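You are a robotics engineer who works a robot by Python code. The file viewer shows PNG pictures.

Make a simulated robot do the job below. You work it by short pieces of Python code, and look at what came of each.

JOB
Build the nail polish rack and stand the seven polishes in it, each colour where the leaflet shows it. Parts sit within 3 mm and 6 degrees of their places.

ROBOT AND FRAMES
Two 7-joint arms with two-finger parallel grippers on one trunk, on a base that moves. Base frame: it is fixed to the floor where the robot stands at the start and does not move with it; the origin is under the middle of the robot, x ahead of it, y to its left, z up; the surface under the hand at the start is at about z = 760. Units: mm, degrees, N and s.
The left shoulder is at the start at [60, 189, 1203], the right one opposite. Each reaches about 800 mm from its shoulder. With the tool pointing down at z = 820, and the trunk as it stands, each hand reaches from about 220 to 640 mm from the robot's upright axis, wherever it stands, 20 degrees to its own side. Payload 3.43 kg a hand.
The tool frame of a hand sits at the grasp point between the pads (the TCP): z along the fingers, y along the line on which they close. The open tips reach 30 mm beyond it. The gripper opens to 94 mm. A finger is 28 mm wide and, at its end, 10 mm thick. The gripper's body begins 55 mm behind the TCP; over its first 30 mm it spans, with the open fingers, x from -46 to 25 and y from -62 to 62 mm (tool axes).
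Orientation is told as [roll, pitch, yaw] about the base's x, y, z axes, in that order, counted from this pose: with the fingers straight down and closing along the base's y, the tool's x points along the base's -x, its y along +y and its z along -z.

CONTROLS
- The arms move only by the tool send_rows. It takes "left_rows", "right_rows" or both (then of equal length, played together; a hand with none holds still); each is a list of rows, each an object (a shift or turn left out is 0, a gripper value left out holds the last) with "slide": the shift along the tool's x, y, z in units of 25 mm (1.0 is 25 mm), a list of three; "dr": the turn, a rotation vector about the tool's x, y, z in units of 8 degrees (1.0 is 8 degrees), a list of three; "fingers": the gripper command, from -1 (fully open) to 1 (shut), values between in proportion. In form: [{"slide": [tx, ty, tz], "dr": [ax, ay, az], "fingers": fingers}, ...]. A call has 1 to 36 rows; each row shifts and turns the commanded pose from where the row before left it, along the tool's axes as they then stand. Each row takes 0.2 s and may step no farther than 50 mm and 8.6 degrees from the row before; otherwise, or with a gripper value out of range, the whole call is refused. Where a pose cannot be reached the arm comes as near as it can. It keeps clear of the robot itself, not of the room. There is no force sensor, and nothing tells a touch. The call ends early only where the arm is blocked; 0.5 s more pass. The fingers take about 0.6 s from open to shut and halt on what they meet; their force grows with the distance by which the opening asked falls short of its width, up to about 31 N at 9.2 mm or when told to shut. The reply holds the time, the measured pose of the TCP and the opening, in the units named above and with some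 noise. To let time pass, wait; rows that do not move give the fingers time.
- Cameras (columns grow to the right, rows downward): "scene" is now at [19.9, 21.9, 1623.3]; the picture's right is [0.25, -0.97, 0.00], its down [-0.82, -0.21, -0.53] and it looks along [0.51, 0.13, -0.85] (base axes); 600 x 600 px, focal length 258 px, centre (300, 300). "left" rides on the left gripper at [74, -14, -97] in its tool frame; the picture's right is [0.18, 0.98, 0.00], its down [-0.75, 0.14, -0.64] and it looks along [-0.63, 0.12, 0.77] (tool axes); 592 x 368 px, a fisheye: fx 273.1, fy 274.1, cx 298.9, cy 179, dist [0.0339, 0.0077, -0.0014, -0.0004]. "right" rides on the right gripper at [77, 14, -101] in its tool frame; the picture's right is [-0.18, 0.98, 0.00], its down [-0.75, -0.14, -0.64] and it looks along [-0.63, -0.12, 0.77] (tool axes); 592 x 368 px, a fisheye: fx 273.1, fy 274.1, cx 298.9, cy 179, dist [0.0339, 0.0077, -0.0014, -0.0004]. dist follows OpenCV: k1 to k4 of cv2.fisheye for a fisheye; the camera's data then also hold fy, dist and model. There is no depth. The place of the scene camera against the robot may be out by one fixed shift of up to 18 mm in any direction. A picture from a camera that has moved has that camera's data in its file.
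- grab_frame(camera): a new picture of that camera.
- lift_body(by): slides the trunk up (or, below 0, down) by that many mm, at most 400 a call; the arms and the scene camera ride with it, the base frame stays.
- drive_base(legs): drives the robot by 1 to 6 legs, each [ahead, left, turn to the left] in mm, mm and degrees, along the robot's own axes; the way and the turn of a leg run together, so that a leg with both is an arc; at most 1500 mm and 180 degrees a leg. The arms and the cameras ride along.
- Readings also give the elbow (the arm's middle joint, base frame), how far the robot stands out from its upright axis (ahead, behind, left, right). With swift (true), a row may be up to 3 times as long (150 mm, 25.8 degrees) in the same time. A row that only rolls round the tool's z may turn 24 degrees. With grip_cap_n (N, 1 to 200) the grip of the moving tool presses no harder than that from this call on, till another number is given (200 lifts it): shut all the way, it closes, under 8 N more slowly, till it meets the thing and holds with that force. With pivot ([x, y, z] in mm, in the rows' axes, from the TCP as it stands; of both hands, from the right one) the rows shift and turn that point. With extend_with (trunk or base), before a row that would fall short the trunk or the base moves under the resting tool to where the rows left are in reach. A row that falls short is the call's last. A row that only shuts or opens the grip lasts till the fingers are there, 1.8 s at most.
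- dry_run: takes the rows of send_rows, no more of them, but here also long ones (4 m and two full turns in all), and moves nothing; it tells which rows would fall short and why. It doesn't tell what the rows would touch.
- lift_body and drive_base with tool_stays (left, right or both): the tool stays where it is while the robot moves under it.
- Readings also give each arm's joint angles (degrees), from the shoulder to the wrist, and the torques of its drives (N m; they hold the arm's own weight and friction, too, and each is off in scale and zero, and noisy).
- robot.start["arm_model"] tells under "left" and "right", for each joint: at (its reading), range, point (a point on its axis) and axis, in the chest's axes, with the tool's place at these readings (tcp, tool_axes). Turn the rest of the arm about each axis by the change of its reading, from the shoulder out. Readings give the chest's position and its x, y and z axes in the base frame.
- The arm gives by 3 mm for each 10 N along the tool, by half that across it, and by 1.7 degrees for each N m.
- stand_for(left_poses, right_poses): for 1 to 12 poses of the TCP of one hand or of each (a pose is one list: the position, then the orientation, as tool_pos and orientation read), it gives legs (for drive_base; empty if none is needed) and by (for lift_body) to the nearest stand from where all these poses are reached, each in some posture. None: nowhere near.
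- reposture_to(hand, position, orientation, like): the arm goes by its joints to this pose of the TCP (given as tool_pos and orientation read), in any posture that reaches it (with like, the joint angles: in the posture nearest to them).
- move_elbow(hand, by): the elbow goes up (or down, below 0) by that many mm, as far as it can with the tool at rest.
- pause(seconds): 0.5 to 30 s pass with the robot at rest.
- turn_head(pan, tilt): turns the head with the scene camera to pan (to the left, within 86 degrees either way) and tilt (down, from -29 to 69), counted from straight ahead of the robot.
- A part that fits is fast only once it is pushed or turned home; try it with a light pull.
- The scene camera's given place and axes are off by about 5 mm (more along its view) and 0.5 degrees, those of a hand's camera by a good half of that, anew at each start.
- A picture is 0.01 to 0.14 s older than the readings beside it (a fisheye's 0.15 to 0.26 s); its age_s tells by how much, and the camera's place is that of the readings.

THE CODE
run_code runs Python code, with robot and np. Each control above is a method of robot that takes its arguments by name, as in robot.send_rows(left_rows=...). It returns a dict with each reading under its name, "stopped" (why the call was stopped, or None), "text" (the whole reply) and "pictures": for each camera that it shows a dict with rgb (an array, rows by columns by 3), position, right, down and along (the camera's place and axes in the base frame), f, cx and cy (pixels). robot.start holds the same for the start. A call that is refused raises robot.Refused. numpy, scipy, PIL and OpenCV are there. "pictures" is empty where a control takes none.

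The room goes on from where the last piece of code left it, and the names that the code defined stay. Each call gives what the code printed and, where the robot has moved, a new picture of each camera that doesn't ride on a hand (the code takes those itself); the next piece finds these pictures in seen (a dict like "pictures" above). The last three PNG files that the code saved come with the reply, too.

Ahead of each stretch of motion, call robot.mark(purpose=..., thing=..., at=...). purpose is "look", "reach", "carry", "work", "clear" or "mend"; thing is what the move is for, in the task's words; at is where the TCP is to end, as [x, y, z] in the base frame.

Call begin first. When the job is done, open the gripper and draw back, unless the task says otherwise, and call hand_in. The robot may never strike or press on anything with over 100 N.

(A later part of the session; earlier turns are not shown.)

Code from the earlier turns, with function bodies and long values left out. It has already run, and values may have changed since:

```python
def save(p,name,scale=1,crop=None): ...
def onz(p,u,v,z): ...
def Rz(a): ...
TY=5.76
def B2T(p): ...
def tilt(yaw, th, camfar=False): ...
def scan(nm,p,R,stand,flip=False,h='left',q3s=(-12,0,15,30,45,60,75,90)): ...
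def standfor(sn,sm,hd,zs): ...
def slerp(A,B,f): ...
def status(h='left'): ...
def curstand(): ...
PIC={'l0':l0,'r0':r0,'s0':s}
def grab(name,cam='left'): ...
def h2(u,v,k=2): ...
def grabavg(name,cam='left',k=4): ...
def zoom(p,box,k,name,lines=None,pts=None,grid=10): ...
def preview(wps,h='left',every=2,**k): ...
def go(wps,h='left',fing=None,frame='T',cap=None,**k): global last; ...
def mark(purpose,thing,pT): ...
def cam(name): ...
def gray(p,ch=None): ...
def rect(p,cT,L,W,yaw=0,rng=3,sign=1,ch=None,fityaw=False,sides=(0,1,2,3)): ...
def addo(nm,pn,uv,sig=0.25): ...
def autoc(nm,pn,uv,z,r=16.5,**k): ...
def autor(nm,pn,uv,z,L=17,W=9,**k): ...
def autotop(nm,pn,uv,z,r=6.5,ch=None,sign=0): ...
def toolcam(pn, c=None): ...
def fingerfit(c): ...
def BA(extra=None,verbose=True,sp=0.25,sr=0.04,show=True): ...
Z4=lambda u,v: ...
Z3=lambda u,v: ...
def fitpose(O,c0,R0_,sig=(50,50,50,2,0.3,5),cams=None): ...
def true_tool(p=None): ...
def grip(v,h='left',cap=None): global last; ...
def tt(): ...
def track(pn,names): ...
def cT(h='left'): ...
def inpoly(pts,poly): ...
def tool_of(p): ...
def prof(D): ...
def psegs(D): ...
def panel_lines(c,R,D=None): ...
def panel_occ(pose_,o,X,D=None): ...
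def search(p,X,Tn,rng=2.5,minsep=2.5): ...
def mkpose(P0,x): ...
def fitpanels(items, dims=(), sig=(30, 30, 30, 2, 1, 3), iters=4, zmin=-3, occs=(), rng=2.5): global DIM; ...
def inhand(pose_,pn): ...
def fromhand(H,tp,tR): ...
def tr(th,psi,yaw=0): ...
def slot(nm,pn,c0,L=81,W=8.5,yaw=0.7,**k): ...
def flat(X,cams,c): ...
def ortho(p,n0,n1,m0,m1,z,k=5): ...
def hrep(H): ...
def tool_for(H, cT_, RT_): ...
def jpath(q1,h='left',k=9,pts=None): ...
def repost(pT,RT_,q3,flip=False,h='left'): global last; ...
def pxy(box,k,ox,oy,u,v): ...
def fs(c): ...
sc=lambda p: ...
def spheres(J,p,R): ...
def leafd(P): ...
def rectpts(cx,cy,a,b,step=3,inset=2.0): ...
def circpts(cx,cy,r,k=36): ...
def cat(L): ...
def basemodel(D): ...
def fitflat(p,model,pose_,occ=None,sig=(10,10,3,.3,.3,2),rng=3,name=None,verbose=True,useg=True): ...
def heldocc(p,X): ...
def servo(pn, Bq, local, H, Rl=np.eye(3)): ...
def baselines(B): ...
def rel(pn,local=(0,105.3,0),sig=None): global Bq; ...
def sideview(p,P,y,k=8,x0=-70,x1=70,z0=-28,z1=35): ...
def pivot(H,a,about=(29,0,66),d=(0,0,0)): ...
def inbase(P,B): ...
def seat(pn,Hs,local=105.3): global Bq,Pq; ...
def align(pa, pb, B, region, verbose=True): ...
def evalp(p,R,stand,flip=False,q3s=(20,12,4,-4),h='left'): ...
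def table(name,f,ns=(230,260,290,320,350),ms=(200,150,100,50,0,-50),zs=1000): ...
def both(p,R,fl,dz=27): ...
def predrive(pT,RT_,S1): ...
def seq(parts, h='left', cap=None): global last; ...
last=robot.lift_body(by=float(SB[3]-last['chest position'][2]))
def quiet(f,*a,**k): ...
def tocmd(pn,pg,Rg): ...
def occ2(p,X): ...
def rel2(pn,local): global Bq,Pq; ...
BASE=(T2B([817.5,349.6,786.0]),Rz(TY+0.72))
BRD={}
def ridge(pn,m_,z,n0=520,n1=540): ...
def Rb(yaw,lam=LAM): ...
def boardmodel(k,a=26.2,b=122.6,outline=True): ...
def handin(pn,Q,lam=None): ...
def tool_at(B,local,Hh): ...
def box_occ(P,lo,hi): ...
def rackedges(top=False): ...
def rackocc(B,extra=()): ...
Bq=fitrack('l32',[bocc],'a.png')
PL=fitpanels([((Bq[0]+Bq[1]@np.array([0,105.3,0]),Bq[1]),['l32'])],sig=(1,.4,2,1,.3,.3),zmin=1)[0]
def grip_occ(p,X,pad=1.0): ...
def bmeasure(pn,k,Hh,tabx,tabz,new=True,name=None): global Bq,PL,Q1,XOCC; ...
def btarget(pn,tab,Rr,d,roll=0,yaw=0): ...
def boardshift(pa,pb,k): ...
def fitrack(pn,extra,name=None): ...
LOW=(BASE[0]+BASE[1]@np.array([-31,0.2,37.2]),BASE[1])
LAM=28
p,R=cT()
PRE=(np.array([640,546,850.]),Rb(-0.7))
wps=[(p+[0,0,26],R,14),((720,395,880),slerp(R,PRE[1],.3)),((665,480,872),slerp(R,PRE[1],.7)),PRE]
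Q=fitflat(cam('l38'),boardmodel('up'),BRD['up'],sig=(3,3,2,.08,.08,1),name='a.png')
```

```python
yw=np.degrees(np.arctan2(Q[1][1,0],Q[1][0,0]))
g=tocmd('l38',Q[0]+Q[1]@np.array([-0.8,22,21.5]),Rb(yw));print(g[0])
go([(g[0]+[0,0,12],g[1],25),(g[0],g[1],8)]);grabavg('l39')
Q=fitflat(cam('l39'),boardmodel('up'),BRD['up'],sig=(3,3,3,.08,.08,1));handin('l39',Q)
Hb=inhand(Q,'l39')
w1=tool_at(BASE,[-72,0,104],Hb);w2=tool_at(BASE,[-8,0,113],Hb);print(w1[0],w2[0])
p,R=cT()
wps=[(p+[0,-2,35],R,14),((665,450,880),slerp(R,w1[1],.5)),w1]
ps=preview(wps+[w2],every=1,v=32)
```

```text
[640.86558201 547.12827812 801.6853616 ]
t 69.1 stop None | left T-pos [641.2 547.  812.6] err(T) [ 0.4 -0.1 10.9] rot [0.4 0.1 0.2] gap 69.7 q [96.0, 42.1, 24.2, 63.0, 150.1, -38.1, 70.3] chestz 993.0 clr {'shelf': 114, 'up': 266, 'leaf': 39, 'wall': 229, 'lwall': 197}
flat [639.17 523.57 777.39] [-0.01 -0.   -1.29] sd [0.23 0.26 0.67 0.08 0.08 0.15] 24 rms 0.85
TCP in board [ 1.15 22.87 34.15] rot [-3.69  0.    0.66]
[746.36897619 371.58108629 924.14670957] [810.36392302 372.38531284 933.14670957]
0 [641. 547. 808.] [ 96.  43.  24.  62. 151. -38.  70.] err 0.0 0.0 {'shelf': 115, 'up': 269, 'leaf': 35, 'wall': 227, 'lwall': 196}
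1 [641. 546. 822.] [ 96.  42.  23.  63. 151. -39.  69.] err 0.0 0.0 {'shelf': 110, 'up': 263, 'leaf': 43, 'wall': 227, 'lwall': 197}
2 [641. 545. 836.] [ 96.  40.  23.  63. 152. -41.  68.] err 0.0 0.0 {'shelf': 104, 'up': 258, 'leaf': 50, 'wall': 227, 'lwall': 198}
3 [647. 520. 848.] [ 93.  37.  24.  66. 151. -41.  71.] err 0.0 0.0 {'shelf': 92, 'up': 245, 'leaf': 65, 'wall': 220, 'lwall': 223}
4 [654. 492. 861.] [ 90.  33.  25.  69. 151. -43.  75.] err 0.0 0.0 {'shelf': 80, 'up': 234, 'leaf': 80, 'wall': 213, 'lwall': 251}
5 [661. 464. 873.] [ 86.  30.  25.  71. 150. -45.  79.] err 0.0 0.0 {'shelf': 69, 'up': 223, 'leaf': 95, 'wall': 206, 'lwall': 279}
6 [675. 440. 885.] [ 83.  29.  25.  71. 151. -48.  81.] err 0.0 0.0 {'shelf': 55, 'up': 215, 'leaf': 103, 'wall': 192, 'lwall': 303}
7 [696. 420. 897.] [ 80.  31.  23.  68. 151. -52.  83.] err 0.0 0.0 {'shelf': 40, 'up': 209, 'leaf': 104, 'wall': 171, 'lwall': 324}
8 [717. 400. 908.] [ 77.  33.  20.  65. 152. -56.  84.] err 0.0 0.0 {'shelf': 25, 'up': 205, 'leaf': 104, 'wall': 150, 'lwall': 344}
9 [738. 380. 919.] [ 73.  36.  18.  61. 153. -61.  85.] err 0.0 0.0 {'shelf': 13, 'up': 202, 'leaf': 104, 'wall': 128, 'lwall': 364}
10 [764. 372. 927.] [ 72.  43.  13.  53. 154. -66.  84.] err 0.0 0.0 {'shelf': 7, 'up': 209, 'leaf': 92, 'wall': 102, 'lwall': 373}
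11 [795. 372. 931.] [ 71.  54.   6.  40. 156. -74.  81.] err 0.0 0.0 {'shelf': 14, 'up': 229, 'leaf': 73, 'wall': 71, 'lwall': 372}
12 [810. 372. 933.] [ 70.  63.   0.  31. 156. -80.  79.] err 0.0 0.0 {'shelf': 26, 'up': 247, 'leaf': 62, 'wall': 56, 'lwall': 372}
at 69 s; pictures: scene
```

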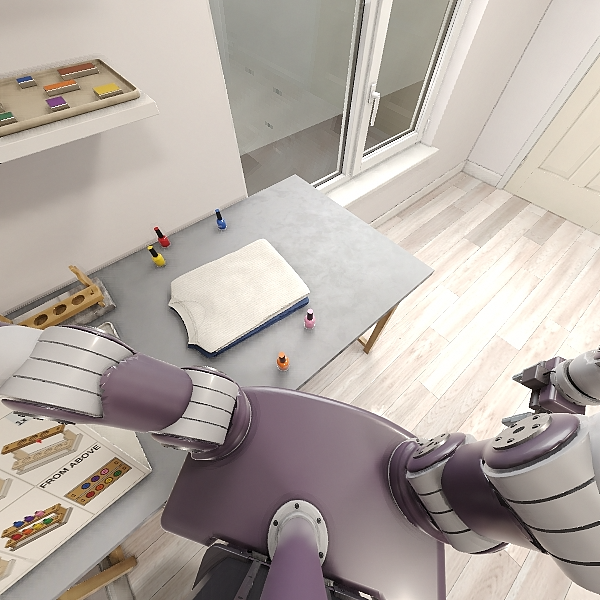

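```python
print(last['text']);tt()
save(PIC['l39'],'a.png',2);save(grab('l39b'),'b.png',2)
```

```text
t: 69.1
left_tool_pos: [583.1, 608.6, 812.6]
left_orientation: [0.0, 24.2, -84.8]
left_finger_gap: 69.7
left_joint angles: [96.0, 42.1, 24.2, 63.0, 150.1, -38.1, 70.3]
left_joint torques: [1.73, -7.09, -3.07, -0.92, 0.89, 0.04, 0.38]
left_elbow: [432.3, 358.9, 1145.0]
right_tool_pos: [-62.4, -349.7, 869.8]
right_orientation: [0.2, -0.4, 20.5]
right_finger_gap: 94.2
right_joint angles: [45.6, 4.2, 16.2, 128.2, 0.3, 31.7, -115.8]
right_joint torques: [0.25, -7.43, -6.83, -2.88, 0.03, 0.07, 0.04]
right_elbow: [-44.2, -178.2, 1287.7]
left joints allow a turn about the tool's z of: [240.0, -100.0]
trunk travel left (down, up): [-569.0, 421.0]
robot x, y, heading: [64.9, 87.6, -49.4]
stands out: [313.0, 257.0, 782.0, 477.0]
chest position: [66.1, 86.0, 993.0]
chest axes: [[0.6505, -0.7595, -0.0004], [0.7595, 0.6505, 0.0012], [-0.0006, -0.0011, 1.0]]
head pan, tilt: [14.5, 57.9]
cam-derived tool [640.8 546.4 811.5] err [-0.  -0.7  9.9] [0.48 0.12 0.15]
at 69 s; pictures: a.png, b.png
```

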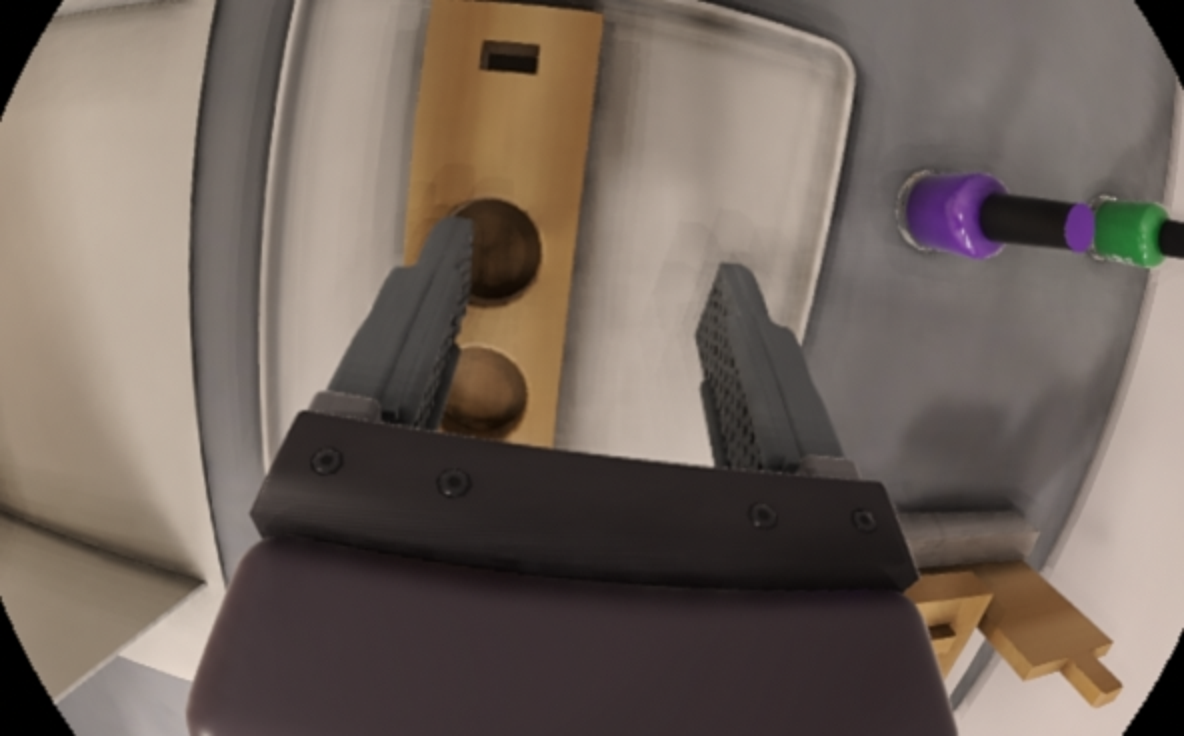

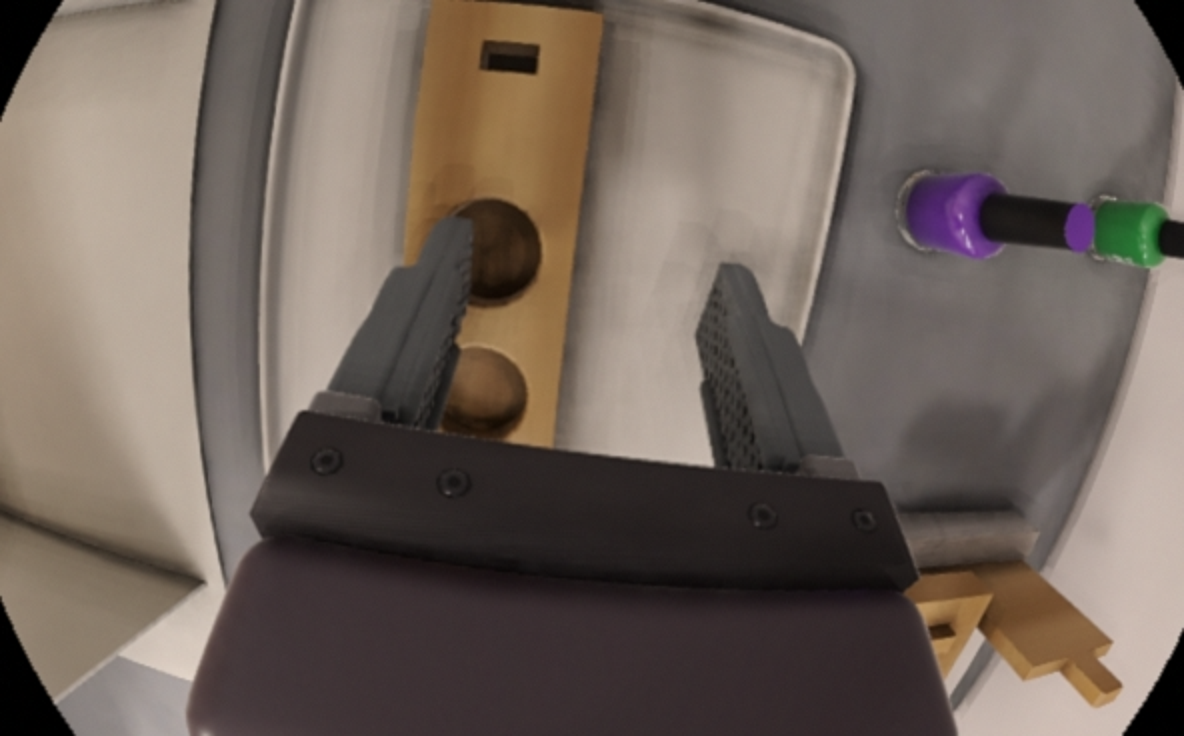

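```python
def Rb(yaw,lam=None): return Rz(yaw)@tilt(90,lam or LAM,1)
p39=cam('l39');sl=onz(p39,*h2(510,57),780);h_=onz(p39,*h2(481,395),780);d=sl-h_;print(B2T(sl),B2T(h_),np.linalg.norm(d))
Q0=(sl-d/np.linalg.norm(d)*105.3,Rz(np.degrees(np.arctan2(-d[0],d[1]))))
Q=fitflat(p39,boardmodel('up'),Q0,sig=(5,5,2,.08,.08,3),rng=5,name='a.png')
Q=fitflat(p39,boardmodel('up'),Q,sig=(5,5,2,.08,.08,3))
yw=np.degrees(np.arctan2(Q[1][1,0],Q[1][0,0]))-TY
tg=B2T(Q[0]+Q[1]@np.array([0,22,50]));print(tg,yw)
p,R=cT()
mark('mend','upper shelf board (three holes)',tg-[0,0,28])
go([(p+[0,0,24],R,12),(tg,Rb(yw),16)]);grabavg('l40')
Q=fitflat(cam('l40'),boardmodel('up'),Q,sig=(4,4,2,.08,.08,2),name='a.png');handin('l40',Q)
```

```text
[607.2354235  621.62959998 780.        ] [611.77005522 516.98867662 780.        ] 104.73913177547675
flat [610.55 516.49 779.09] [0.01 0.01 1.87] sd [0.07 0.06 0.22 0.08 0.08 0.06] 108 rms 0.79
flat [610.53 516.5  779.05] [0.02 0.02 1.86] sd [0.07 0.06 0.23 0.08 0.08 0.06] 109 rms 0.81
[609.83159522 538.47095354 829.05586147] 1.8636998883859075
t 70.7 stop None | left T-pos [607.5 539.2 829.3] err(T) [-2.4  0.7  0.2] rot [ 0.  -0.2 -0.1] gap 70.2 q [96.4, 31.6, 30.6, 71.4, 140.1, -34.3, 81.6] chestz 992.7 clr {'shelf': 121, 'up': 253, 'leaf': 63, 'wall': 260, 'lwall': 213}
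flat [611.08 516.1  779.38] [0.01 0.02 4.53] sd [0.12 0.15 0.43 0.08 0.08 0.15] 63 rms 0.98
TCP in board [-1.68 20.08 48.81] rot [ 0.1  -0.12 -2.94]
at 71 s; pictures: scene, a.png
```

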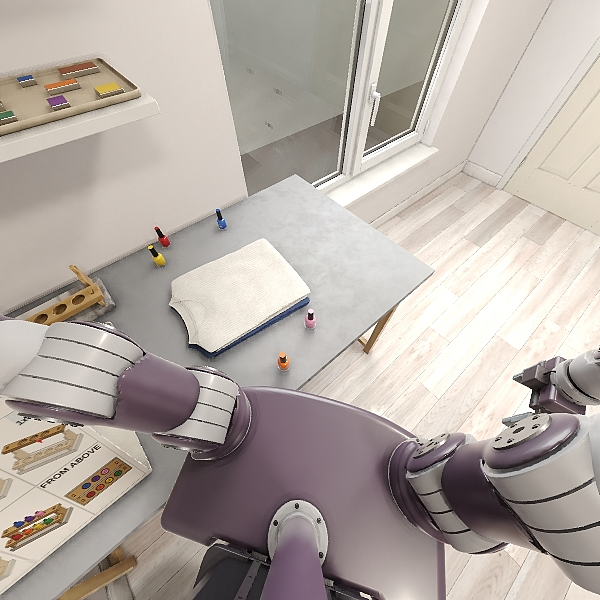

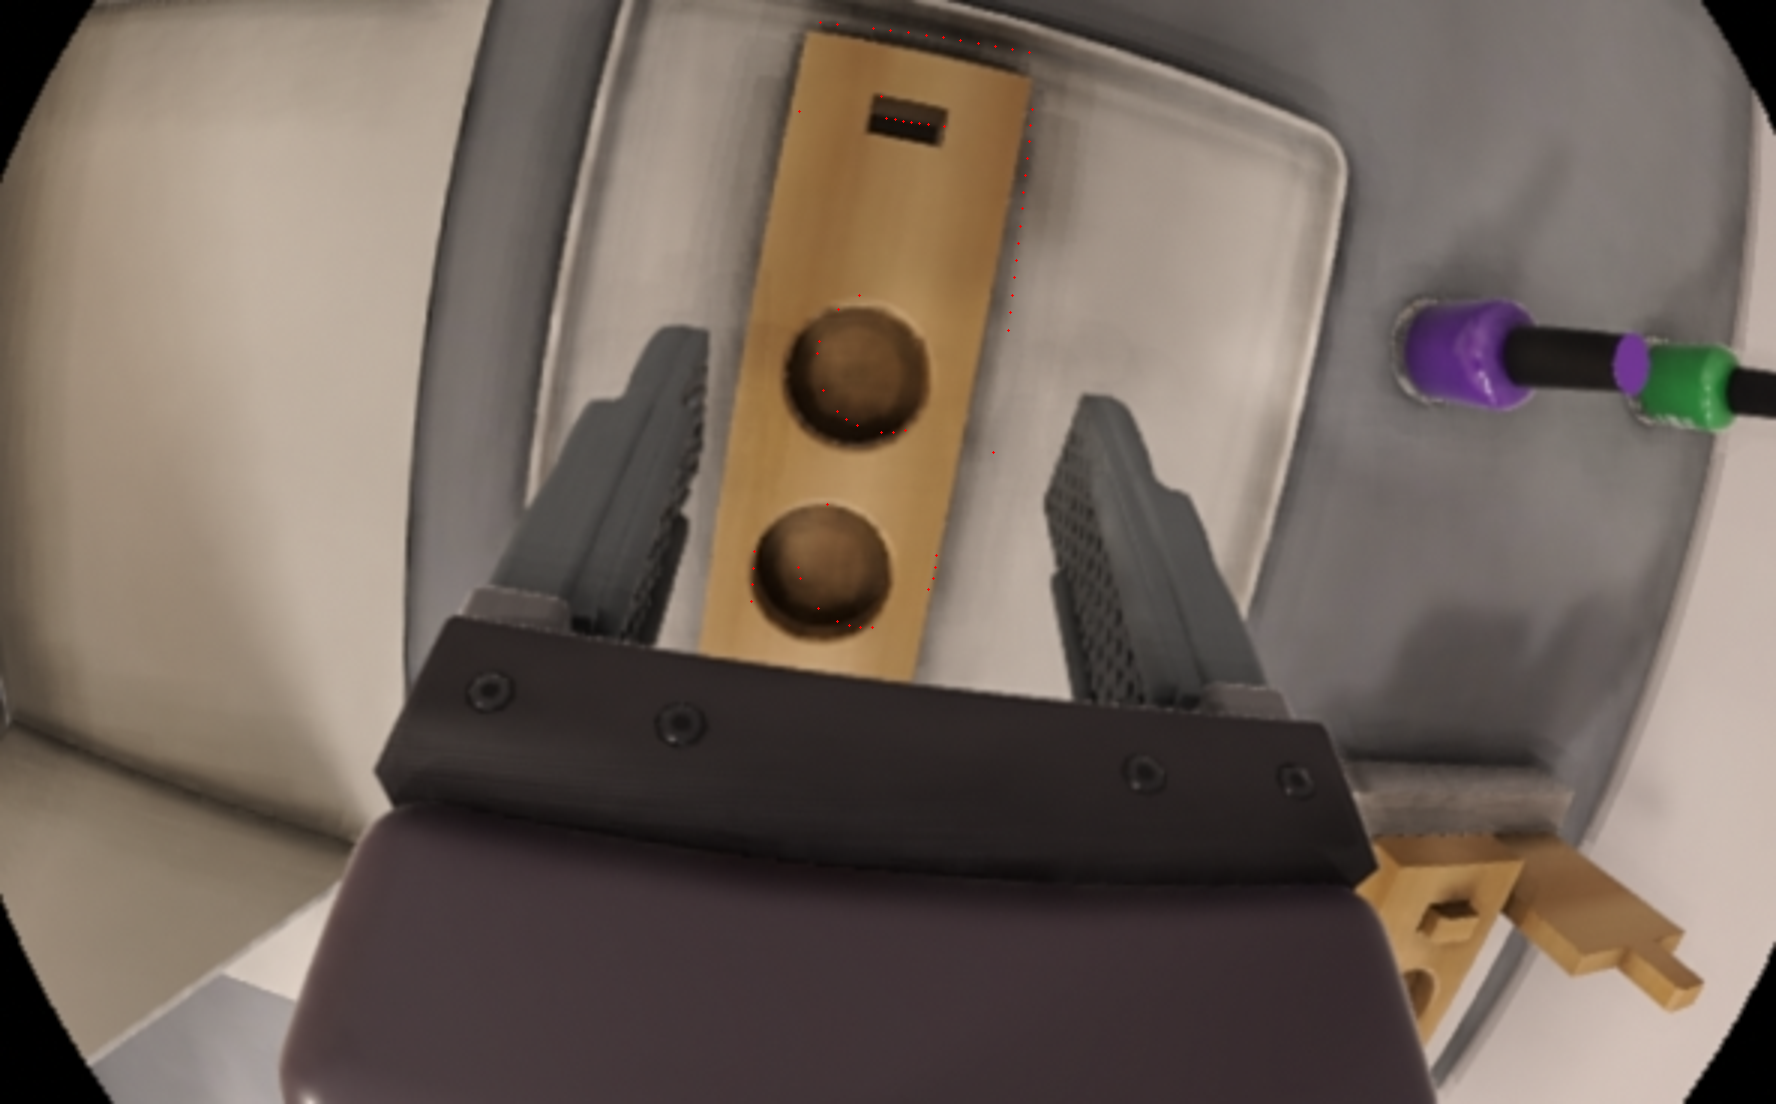

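```python
grabavg('l41');print('change between pictures',np.abs(gray(PIC['l41'])-gray(PIC['l40']))[10:220,230:350].mean().round(2))
p=cam('l41');sl=onz(p,*h2(907,120,3),780);h_=onz(p,*h2(822,572,3),780);d=sl-h_
Q0=(sl-d/np.linalg.norm(d)*105.3,Rz(np.degrees(np.arctan2(-d[0],d[1]))))
Q=fitflat(p,boardmodel('up'),Q0,sig=(5,5,2,.08,.08,3),name='a.png');handin('l41',Q)
```

```text
change between pictures 3.11
flat [601.08 511.1  779.81] [ 0.02  0.01 -0.05] sd [0.06 0.05 0.17 0.08 0.08 0.05] 180 rms 0.91
TCP in board [ 6.73 24.9  48.38] rot [ 0.1  -0.11  1.64]
at 71 s; pictures: a.png
```

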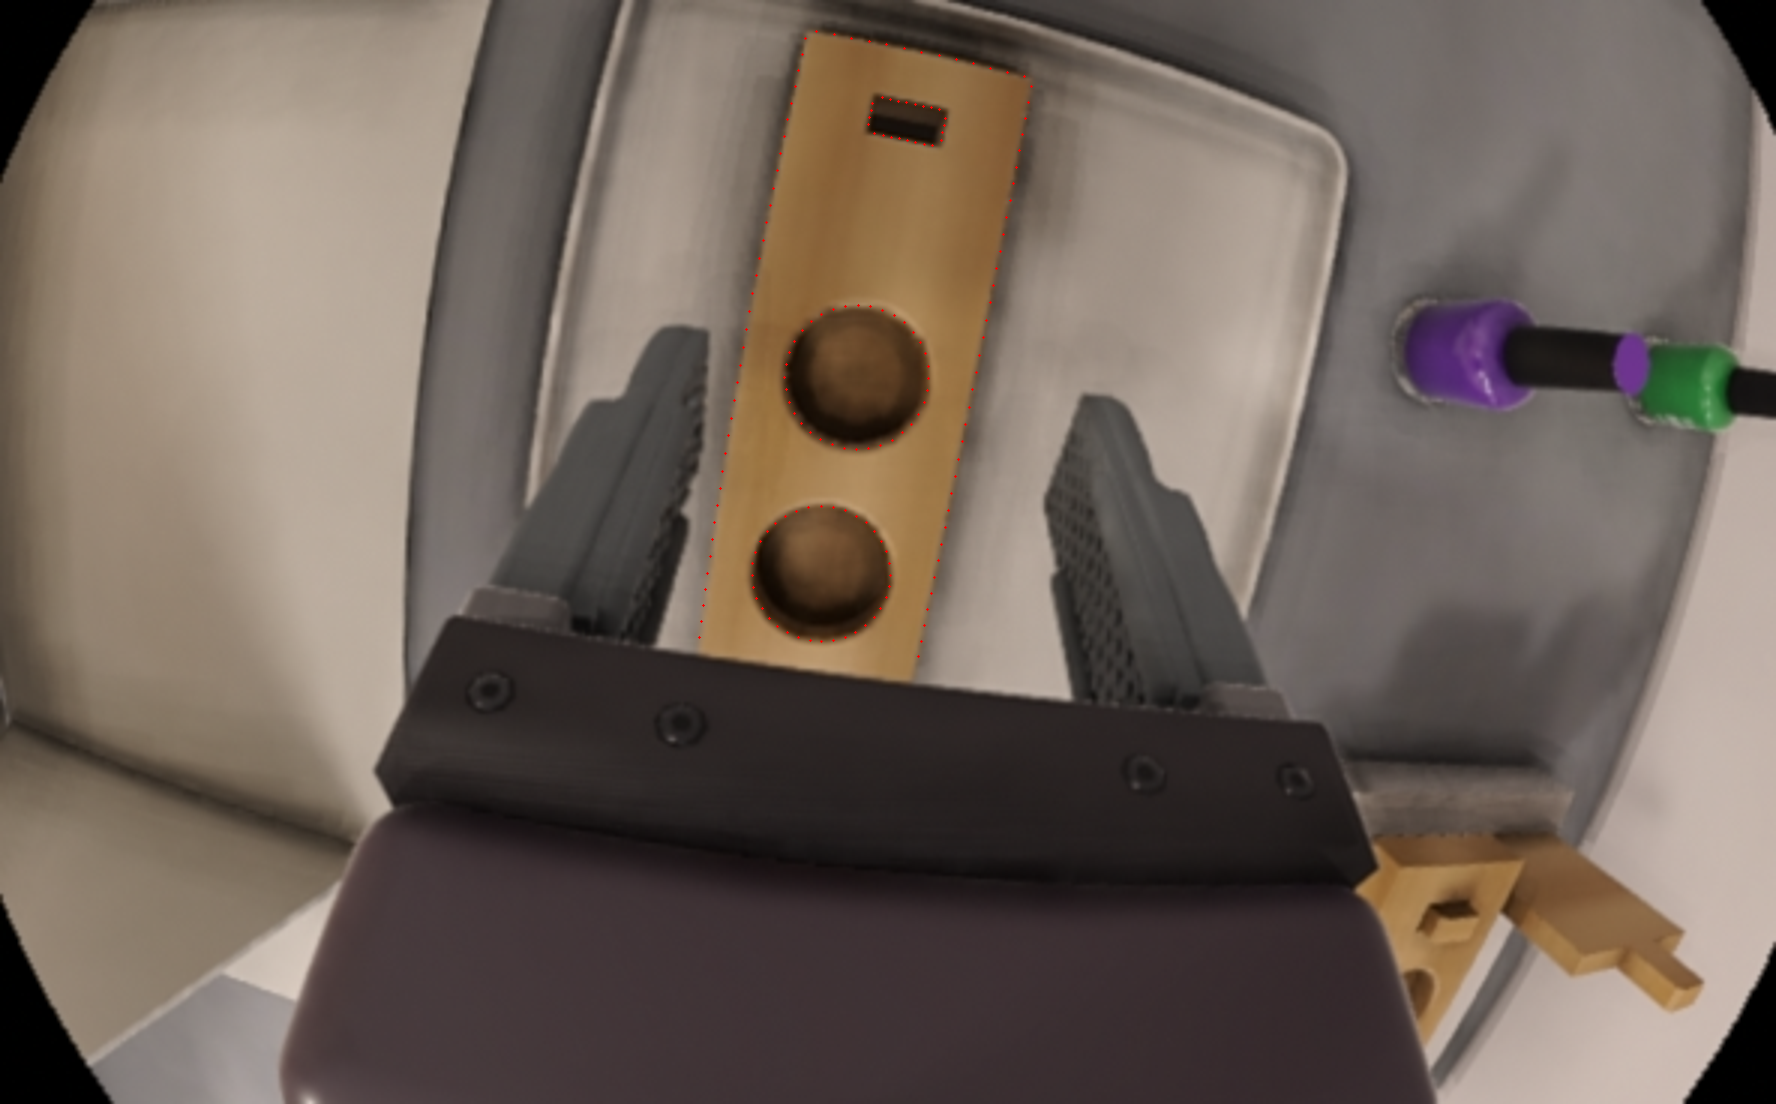

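```python
yw=np.degrees(np.arctan2(Q[1][1,0],Q[1][0,0]))
g=tocmd('l41',Q[0]+Q[1]@np.array([-0.8,22,21.5]),Rb(yw));print(g[0])
mark('reach','upper shelf board (three holes)',g[0])
go([(g[0]+[0,0,13],g[1],12),(g[0],g[1],8)],fing=78);grabavg('l42')
Q=fitflat(cam('l42'),boardmodel('up'),Q,sig=(3,3,3,.08,.08,1),name='a.png');handin('l42',Q)
Hb=inhand(Q,'l42')
w1=tool_at(BASE,[-72,0,98],Hb);w2=tool_at(BASE,[-8,0,113],Hb);print(w1[0],w2[0])
p,R=cT()
wps=[(p+[0,-2,35],R,14),((660,440,875),slerp(R,w1[1],.5)),w1]
ps=preview(wps+[tool_at(BASE,[-40,0,103],Hb),w2],every=1,v=32)
```

```text
[602.29266804 535.58954393 802.17363853]
t 71.8 stop None | left T-pos [600.7 535.7 801.7] err(T) [-1.6  0.1 -0.5] rot [ 0.  -0.1  0. ] gap 78.0 q [96.9, 30.7, 37.0, 69.1, 137.0, -31.1, 83.7] chestz 992.2 clr {'shelf': 134, 'up': 265, 'leaf': 46, 'wall': 267, 'lwall': 215}
flat [602.99 512.37 779.47] [0.02 0.02 0.07] sd [0.06 0.05 0.17 0.08 0.08 0.05] 158 rms 0.85
TCP in board [-1.87 21.49 22.36] rot [-0.09 -0.    0.22]
[743.36529836 370.15616375 906.35623666] [807.36024519 370.9603903  921.35623666]
0 [602. 535. 809.] [ 96.  30.  36.  69. 138. -32.  83.] err 0.0 0.0 {'shelf': 131, 'up': 262, 'leaf': 51, 'wall': 264, 'lwall': 217}
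1 [602. 534. 823.] [ 96.  29.  35.  70. 139. -33.  81.] err 0.0 0.0 {'shelf': 127, 'up': 257, 'leaf': 57, 'wall': 264, 'lwall': 218}
2 [602. 534. 836.] [ 96.  28.  34.  71. 141. -34.  80.] err 0.0 0.0 {'shelf': 122, 'up': 252, 'leaf': 63, 'wall': 264, 'lwall': 219}
3 [617. 510. 847.] [ 93.  26.  35.  72. 141. -37.  82.] err 0.0 0.0 {'shelf': 109, 'up': 244, 'leaf': 76, 'wall': 250, 'lwall': 242}
4 [632. 485. 857.] [ 89.  24.  34.  73. 142. -39.  85.] err 0.0 0.0 {'shelf': 95, 'up': 236, 'leaf': 86, 'wall': 234, 'lwall': 268}
5 [648. 460. 867.] [ 85.  24.  34.  73. 142. -42.  87.] err 0.0 0.0 {'shelf': 81, 'up': 228, 'leaf': 96, 'wall': 219, 'lwall': 293}
6 [665. 436. 877.] [ 81.  24.  33.  72. 143. -45.  89.] err 0.0 0.0 {'shelf': 67, 'up': 221, 'leaf': 106, 'wall': 201, 'lwall': 317}
7 [688. 416. 886.] [ 78.  26.  31.  68. 145. -49.  90.] err 0.0 0.0 {'shelf': 52, 'up': 217, 'leaf': 108, 'wall': 178, 'lwall': 336}
8 [711. 397. 894.] [ 75.  29.  28.  65. 146. -54.  90.] err 0.0 0.0 {'shelf': 38, 'up': 214, 'leaf': 107, 'wall': 155, 'lwall': 355}
9 [734. 378. 903.] [ 72.  33.  25.  60. 148. -58.  91.] err 0.0 0.0 {'shelf': 28, 'up': 213, 'leaf': 105, 'wall': 132, 'lwall': 375}
10 [762. 370. 909.] [ 70.  39.  21.  53. 149. -63.  89.] err 0.0 0.0 {'shelf': 20, 'up': 219, 'leaf': 95, 'wall': 104, 'lwall': 382}
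11 [792. 371. 917.] [ 69.  49.  14.  43. 151. -70.  86.] err 0.0 0.0 {'shelf': 22, 'up': 235, 'leaf': 78, 'wall': 74, 'lwall': 382}
12 [807. 371. 921.] [ 69.  56.   9.  36. 152. -75.  84.] err 0.0 0.0 {'shelf': 27, 'up': 246, 'leaf': 70, 'wall': 59, 'lwall': 381}
at 72 s; pictures: scene, a.png
```

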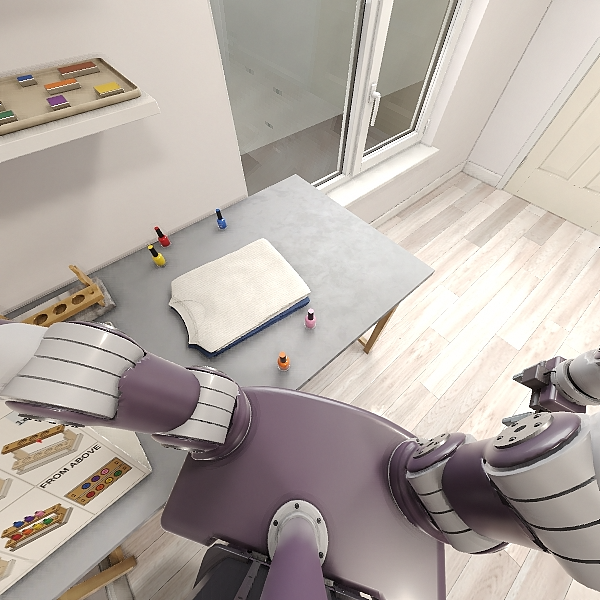

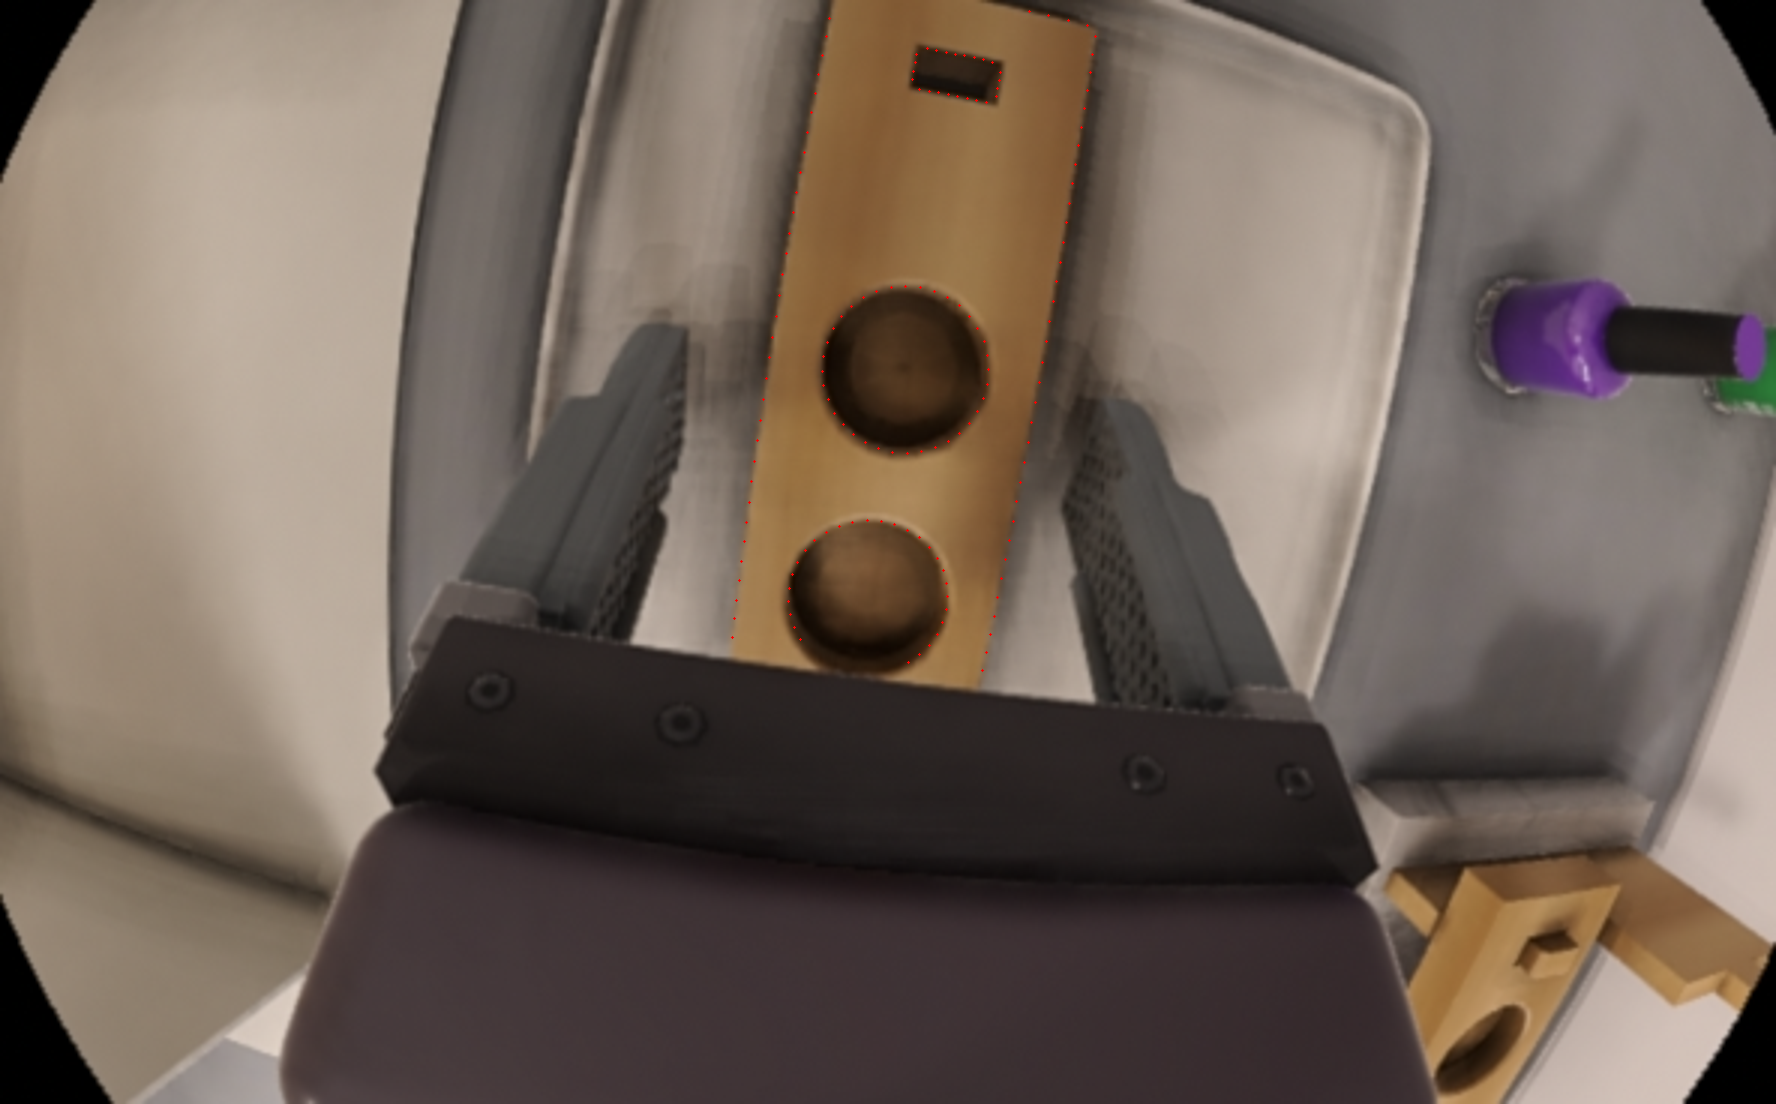

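```python
mark('carry','upper shelf board (three holes)',[848,371,891])
seq([(None,1,{}),(wps,None,dict(v=32))]);grabavg('l43')
Hb=(Hb[0]*np.array([1,0,1]),Hb[1])
Q1=fitflat(cam('l43'),boardmodel('up'),fromhand(Hb,*tool_of(cam('l43'))),sig=(2,2,2,1.5,.3,1));Hb=inhand(Q1,'l43')
tab,Rr=bmeasure('l43','up',Hb,31,90.1,False,name='a.png')
zoom(cam('l43'),(320,0,560,130),6,'b.png',panel_lines(*PL)+baselines(Bq))
```

```text
t 75.6 stop None | left T-pos [744.3 370.9 906.7] err(T) [0.9 0.7 0.3] rot [-0.   0.3  0. ] gap 51.7 q [70.9, 34.4, 23.1, 59.1, 148.4, -60.0, 90.6] chestz 992.2 clr {'shelf': 23, 'up': 211, 'leaf': 106, 'wall': 126, 'lwall': 382}
flat [744.87 347.9  886.6 ] [-0.53  0.38  1.06] sd [0.08 0.06 0.4  0.29 0.28 0.06] 121 rms 0.88
panel in base frame [ -0.61 105.3    1.41] rot [-0.11  0.08 -0.17]
TCP in board [-0.23 21.57 21.34] rot [ 0.49 -0.11 -0.1 ]
left slot bottom - tab top [-104.23   -1.29   -7.84] right slot bottom - (tab-211) [-103.45   -0.88   -5.79] board rot [-0.56  0.44  0.21] base yaw 0.85
at 76 s; pictures: scene, a.png, b.png
```

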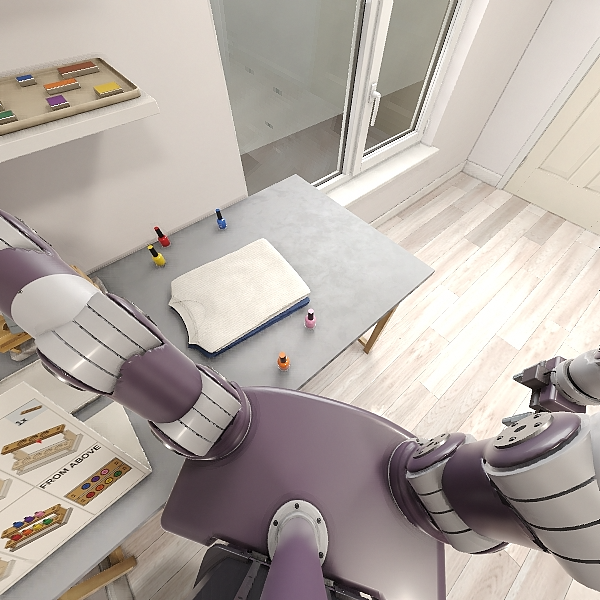

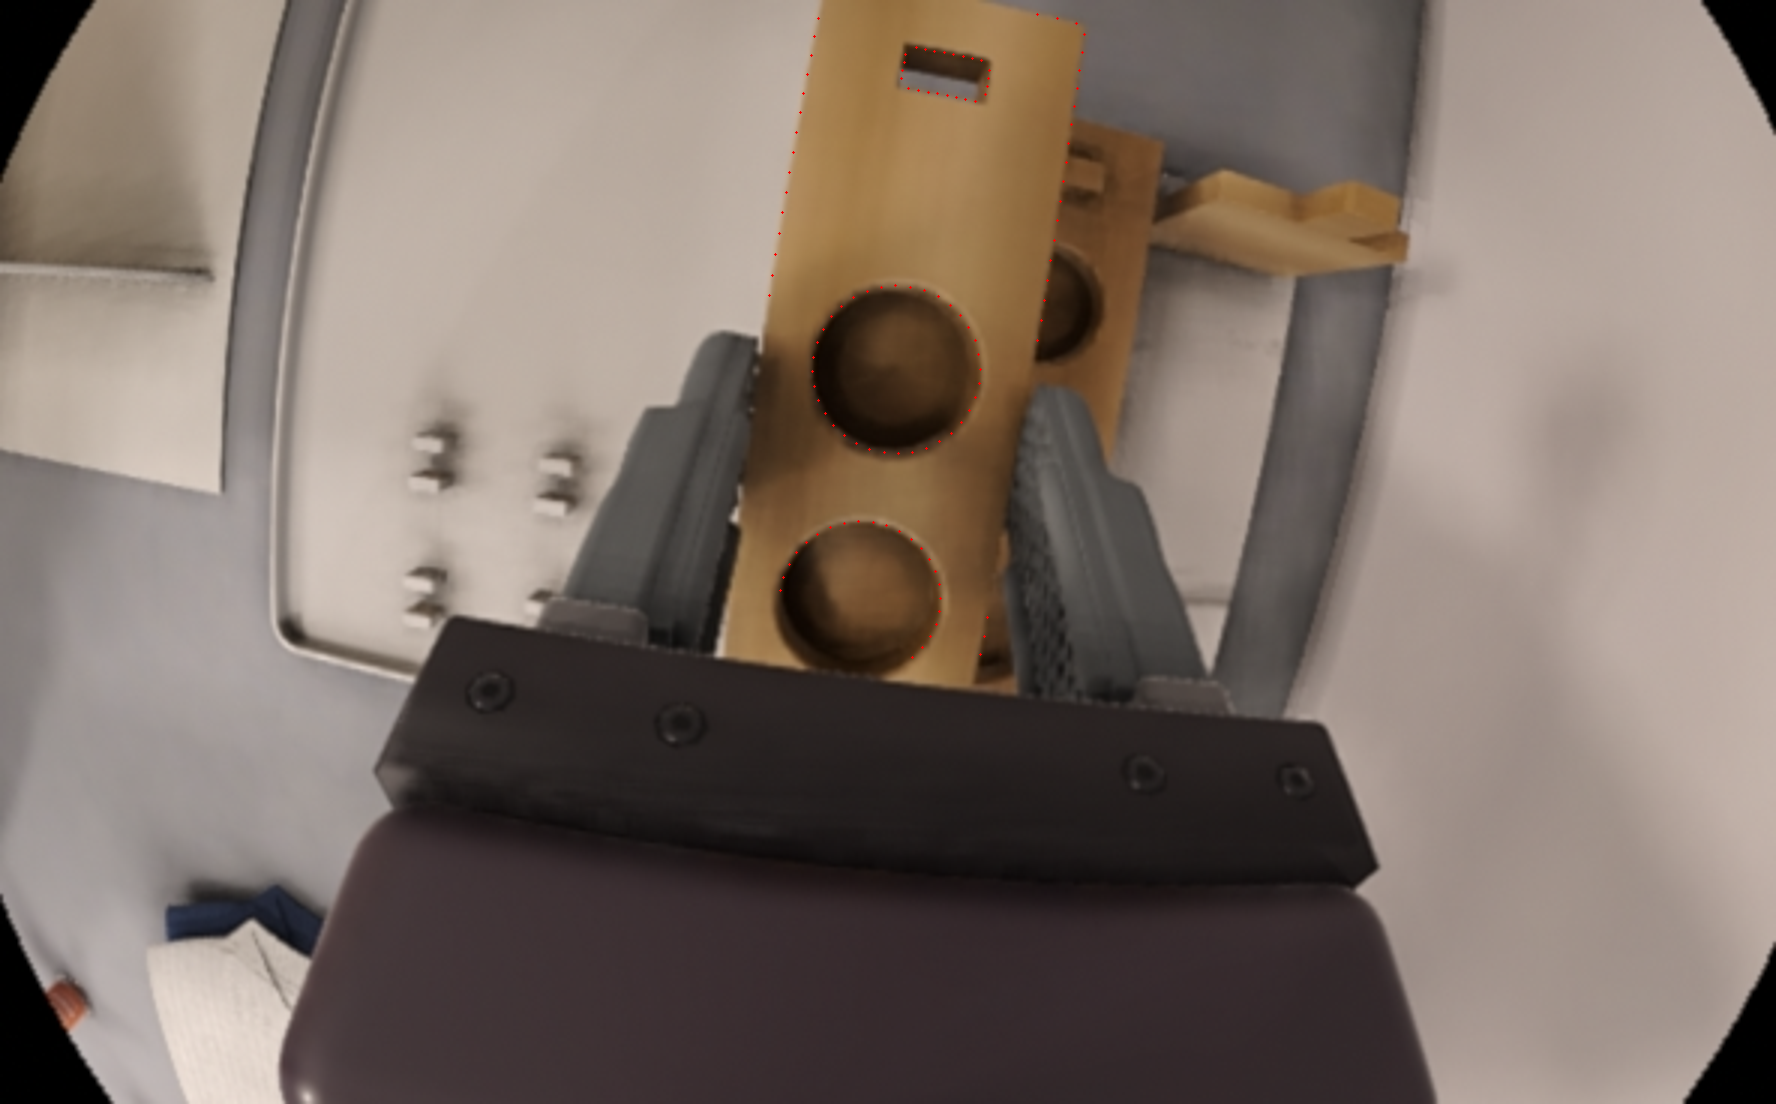

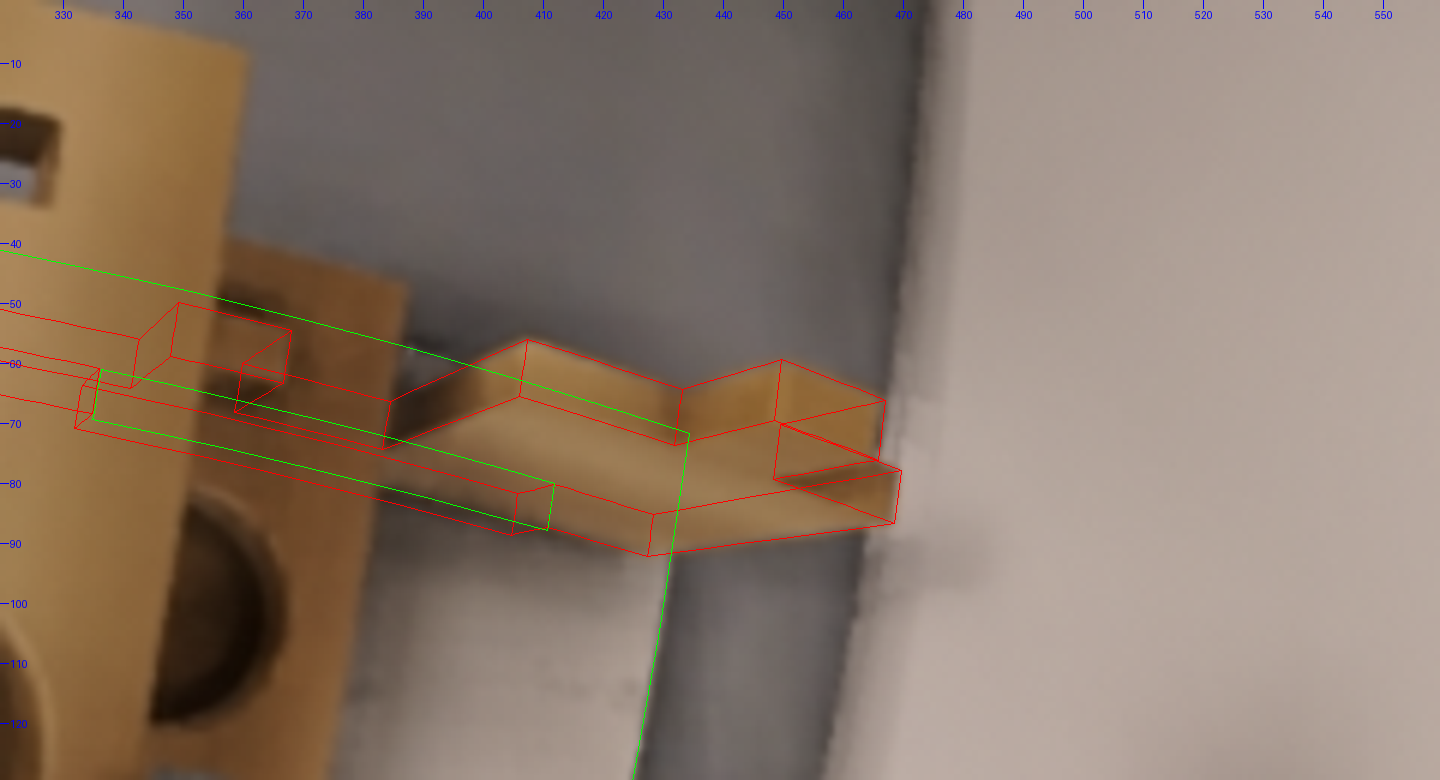

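```python
import inspect
status()
print(BASE, Hb)
```

```text
t 75.6 stop None | left T-pos [744.3 370.9 906.7] err(T) [0.9 0.7 0.3] rot [-0.   0.3  0. ] gap 51.7 q [70.9, 34.4, 23.1, 59.1, 148.4, -60.0, 90.6] chestz 992.2 clr {'shelf': 23, 'up': 211, 'leaf': 106, 'wall': 126, 'lwall': 382}
(array([778.28600087, 429.88057743, 786.        ]), array([[ 0.99361131, -0.11285638,  0.        ],
       [ 0.11285638,  0.99361131,  0.        ],
       [ 0.        ,  0.        ,  1.        ]])) (array([-29.14254271,   0.22699256,   8.48859361]), array([[ 1.07907651e-03,  8.79120446e-01,  4.76598444e-01],
       [ 9.99997947e-01, -1.76607335e-03,  9.93534297e-04],
       [ 1.71514413e-03,  4.76596393e-01, -8.79120547e-01]]))
at 76 s; pictures: none, as the robot has not moved
```

```python
w1=tool_at(BASE,[-70,0,106],Hb);w1b=tool_at(BASE,[-40,0,112],Hb);w2=tool_at(BASE,[-8,0,113],Hb)
print(w1[0],w1b[0],w2[0]);print(cT()[0])
ps=preview([w1,w1b,w2],every=1)
print(curstand())
```

```text
[747.02433233 370.29060652 913.35156204] [777.02196366 370.66758772 919.35156204] [809.01943707 371.069701   920.35156204]
[743.36529836 370.15616375 906.35623666]
0 [757. 370. 915.] [ 70.  38.  20.  55. 149. -63.  89.] err 0.0 0.0 {'shelf': 18, 'up': 214, 'leaf': 100, 'wall': 110, 'lwall': 383}
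1 [791. 371. 920.] [ 69.  49.  13.  43. 150. -70.  86.] err 0.0 0.0 {'shelf': 21, 'up': 233, 'leaf': 80, 'wall': 75, 'lwall': 383}
2 [809. 371. 920.] [ 69.  57.   8.  35. 151. -75.  83.] err 0.0 0.0 {'shelf': 30, 'up': 249, 'leaf': 70, 'wall': 58, 'lwall': 383}
(np.float64(74.33888589706385), np.float64(80.34488187547058), -55.16, np.float64(992.2))
at 76 s; pictures: none, as the robot has not moved
```

```python
go([w1,w1b,w2],v=25)
tab,Rr=bmeasure('l44','up',Hb,31,90.1,True,'fit.png')
save(PIC['l44'],'a.png') if False else None
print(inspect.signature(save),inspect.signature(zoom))
```

```text
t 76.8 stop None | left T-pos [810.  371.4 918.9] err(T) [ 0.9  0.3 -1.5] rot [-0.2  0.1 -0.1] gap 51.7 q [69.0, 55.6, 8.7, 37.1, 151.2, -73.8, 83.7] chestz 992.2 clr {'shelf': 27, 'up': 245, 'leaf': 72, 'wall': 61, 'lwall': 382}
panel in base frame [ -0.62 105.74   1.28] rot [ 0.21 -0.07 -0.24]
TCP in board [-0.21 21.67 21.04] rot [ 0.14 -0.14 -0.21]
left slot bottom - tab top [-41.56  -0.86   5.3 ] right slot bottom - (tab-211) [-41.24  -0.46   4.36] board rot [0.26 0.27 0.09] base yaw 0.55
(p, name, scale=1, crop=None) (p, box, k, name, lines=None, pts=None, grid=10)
at 77 s; pictures: scene, fit.png
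```

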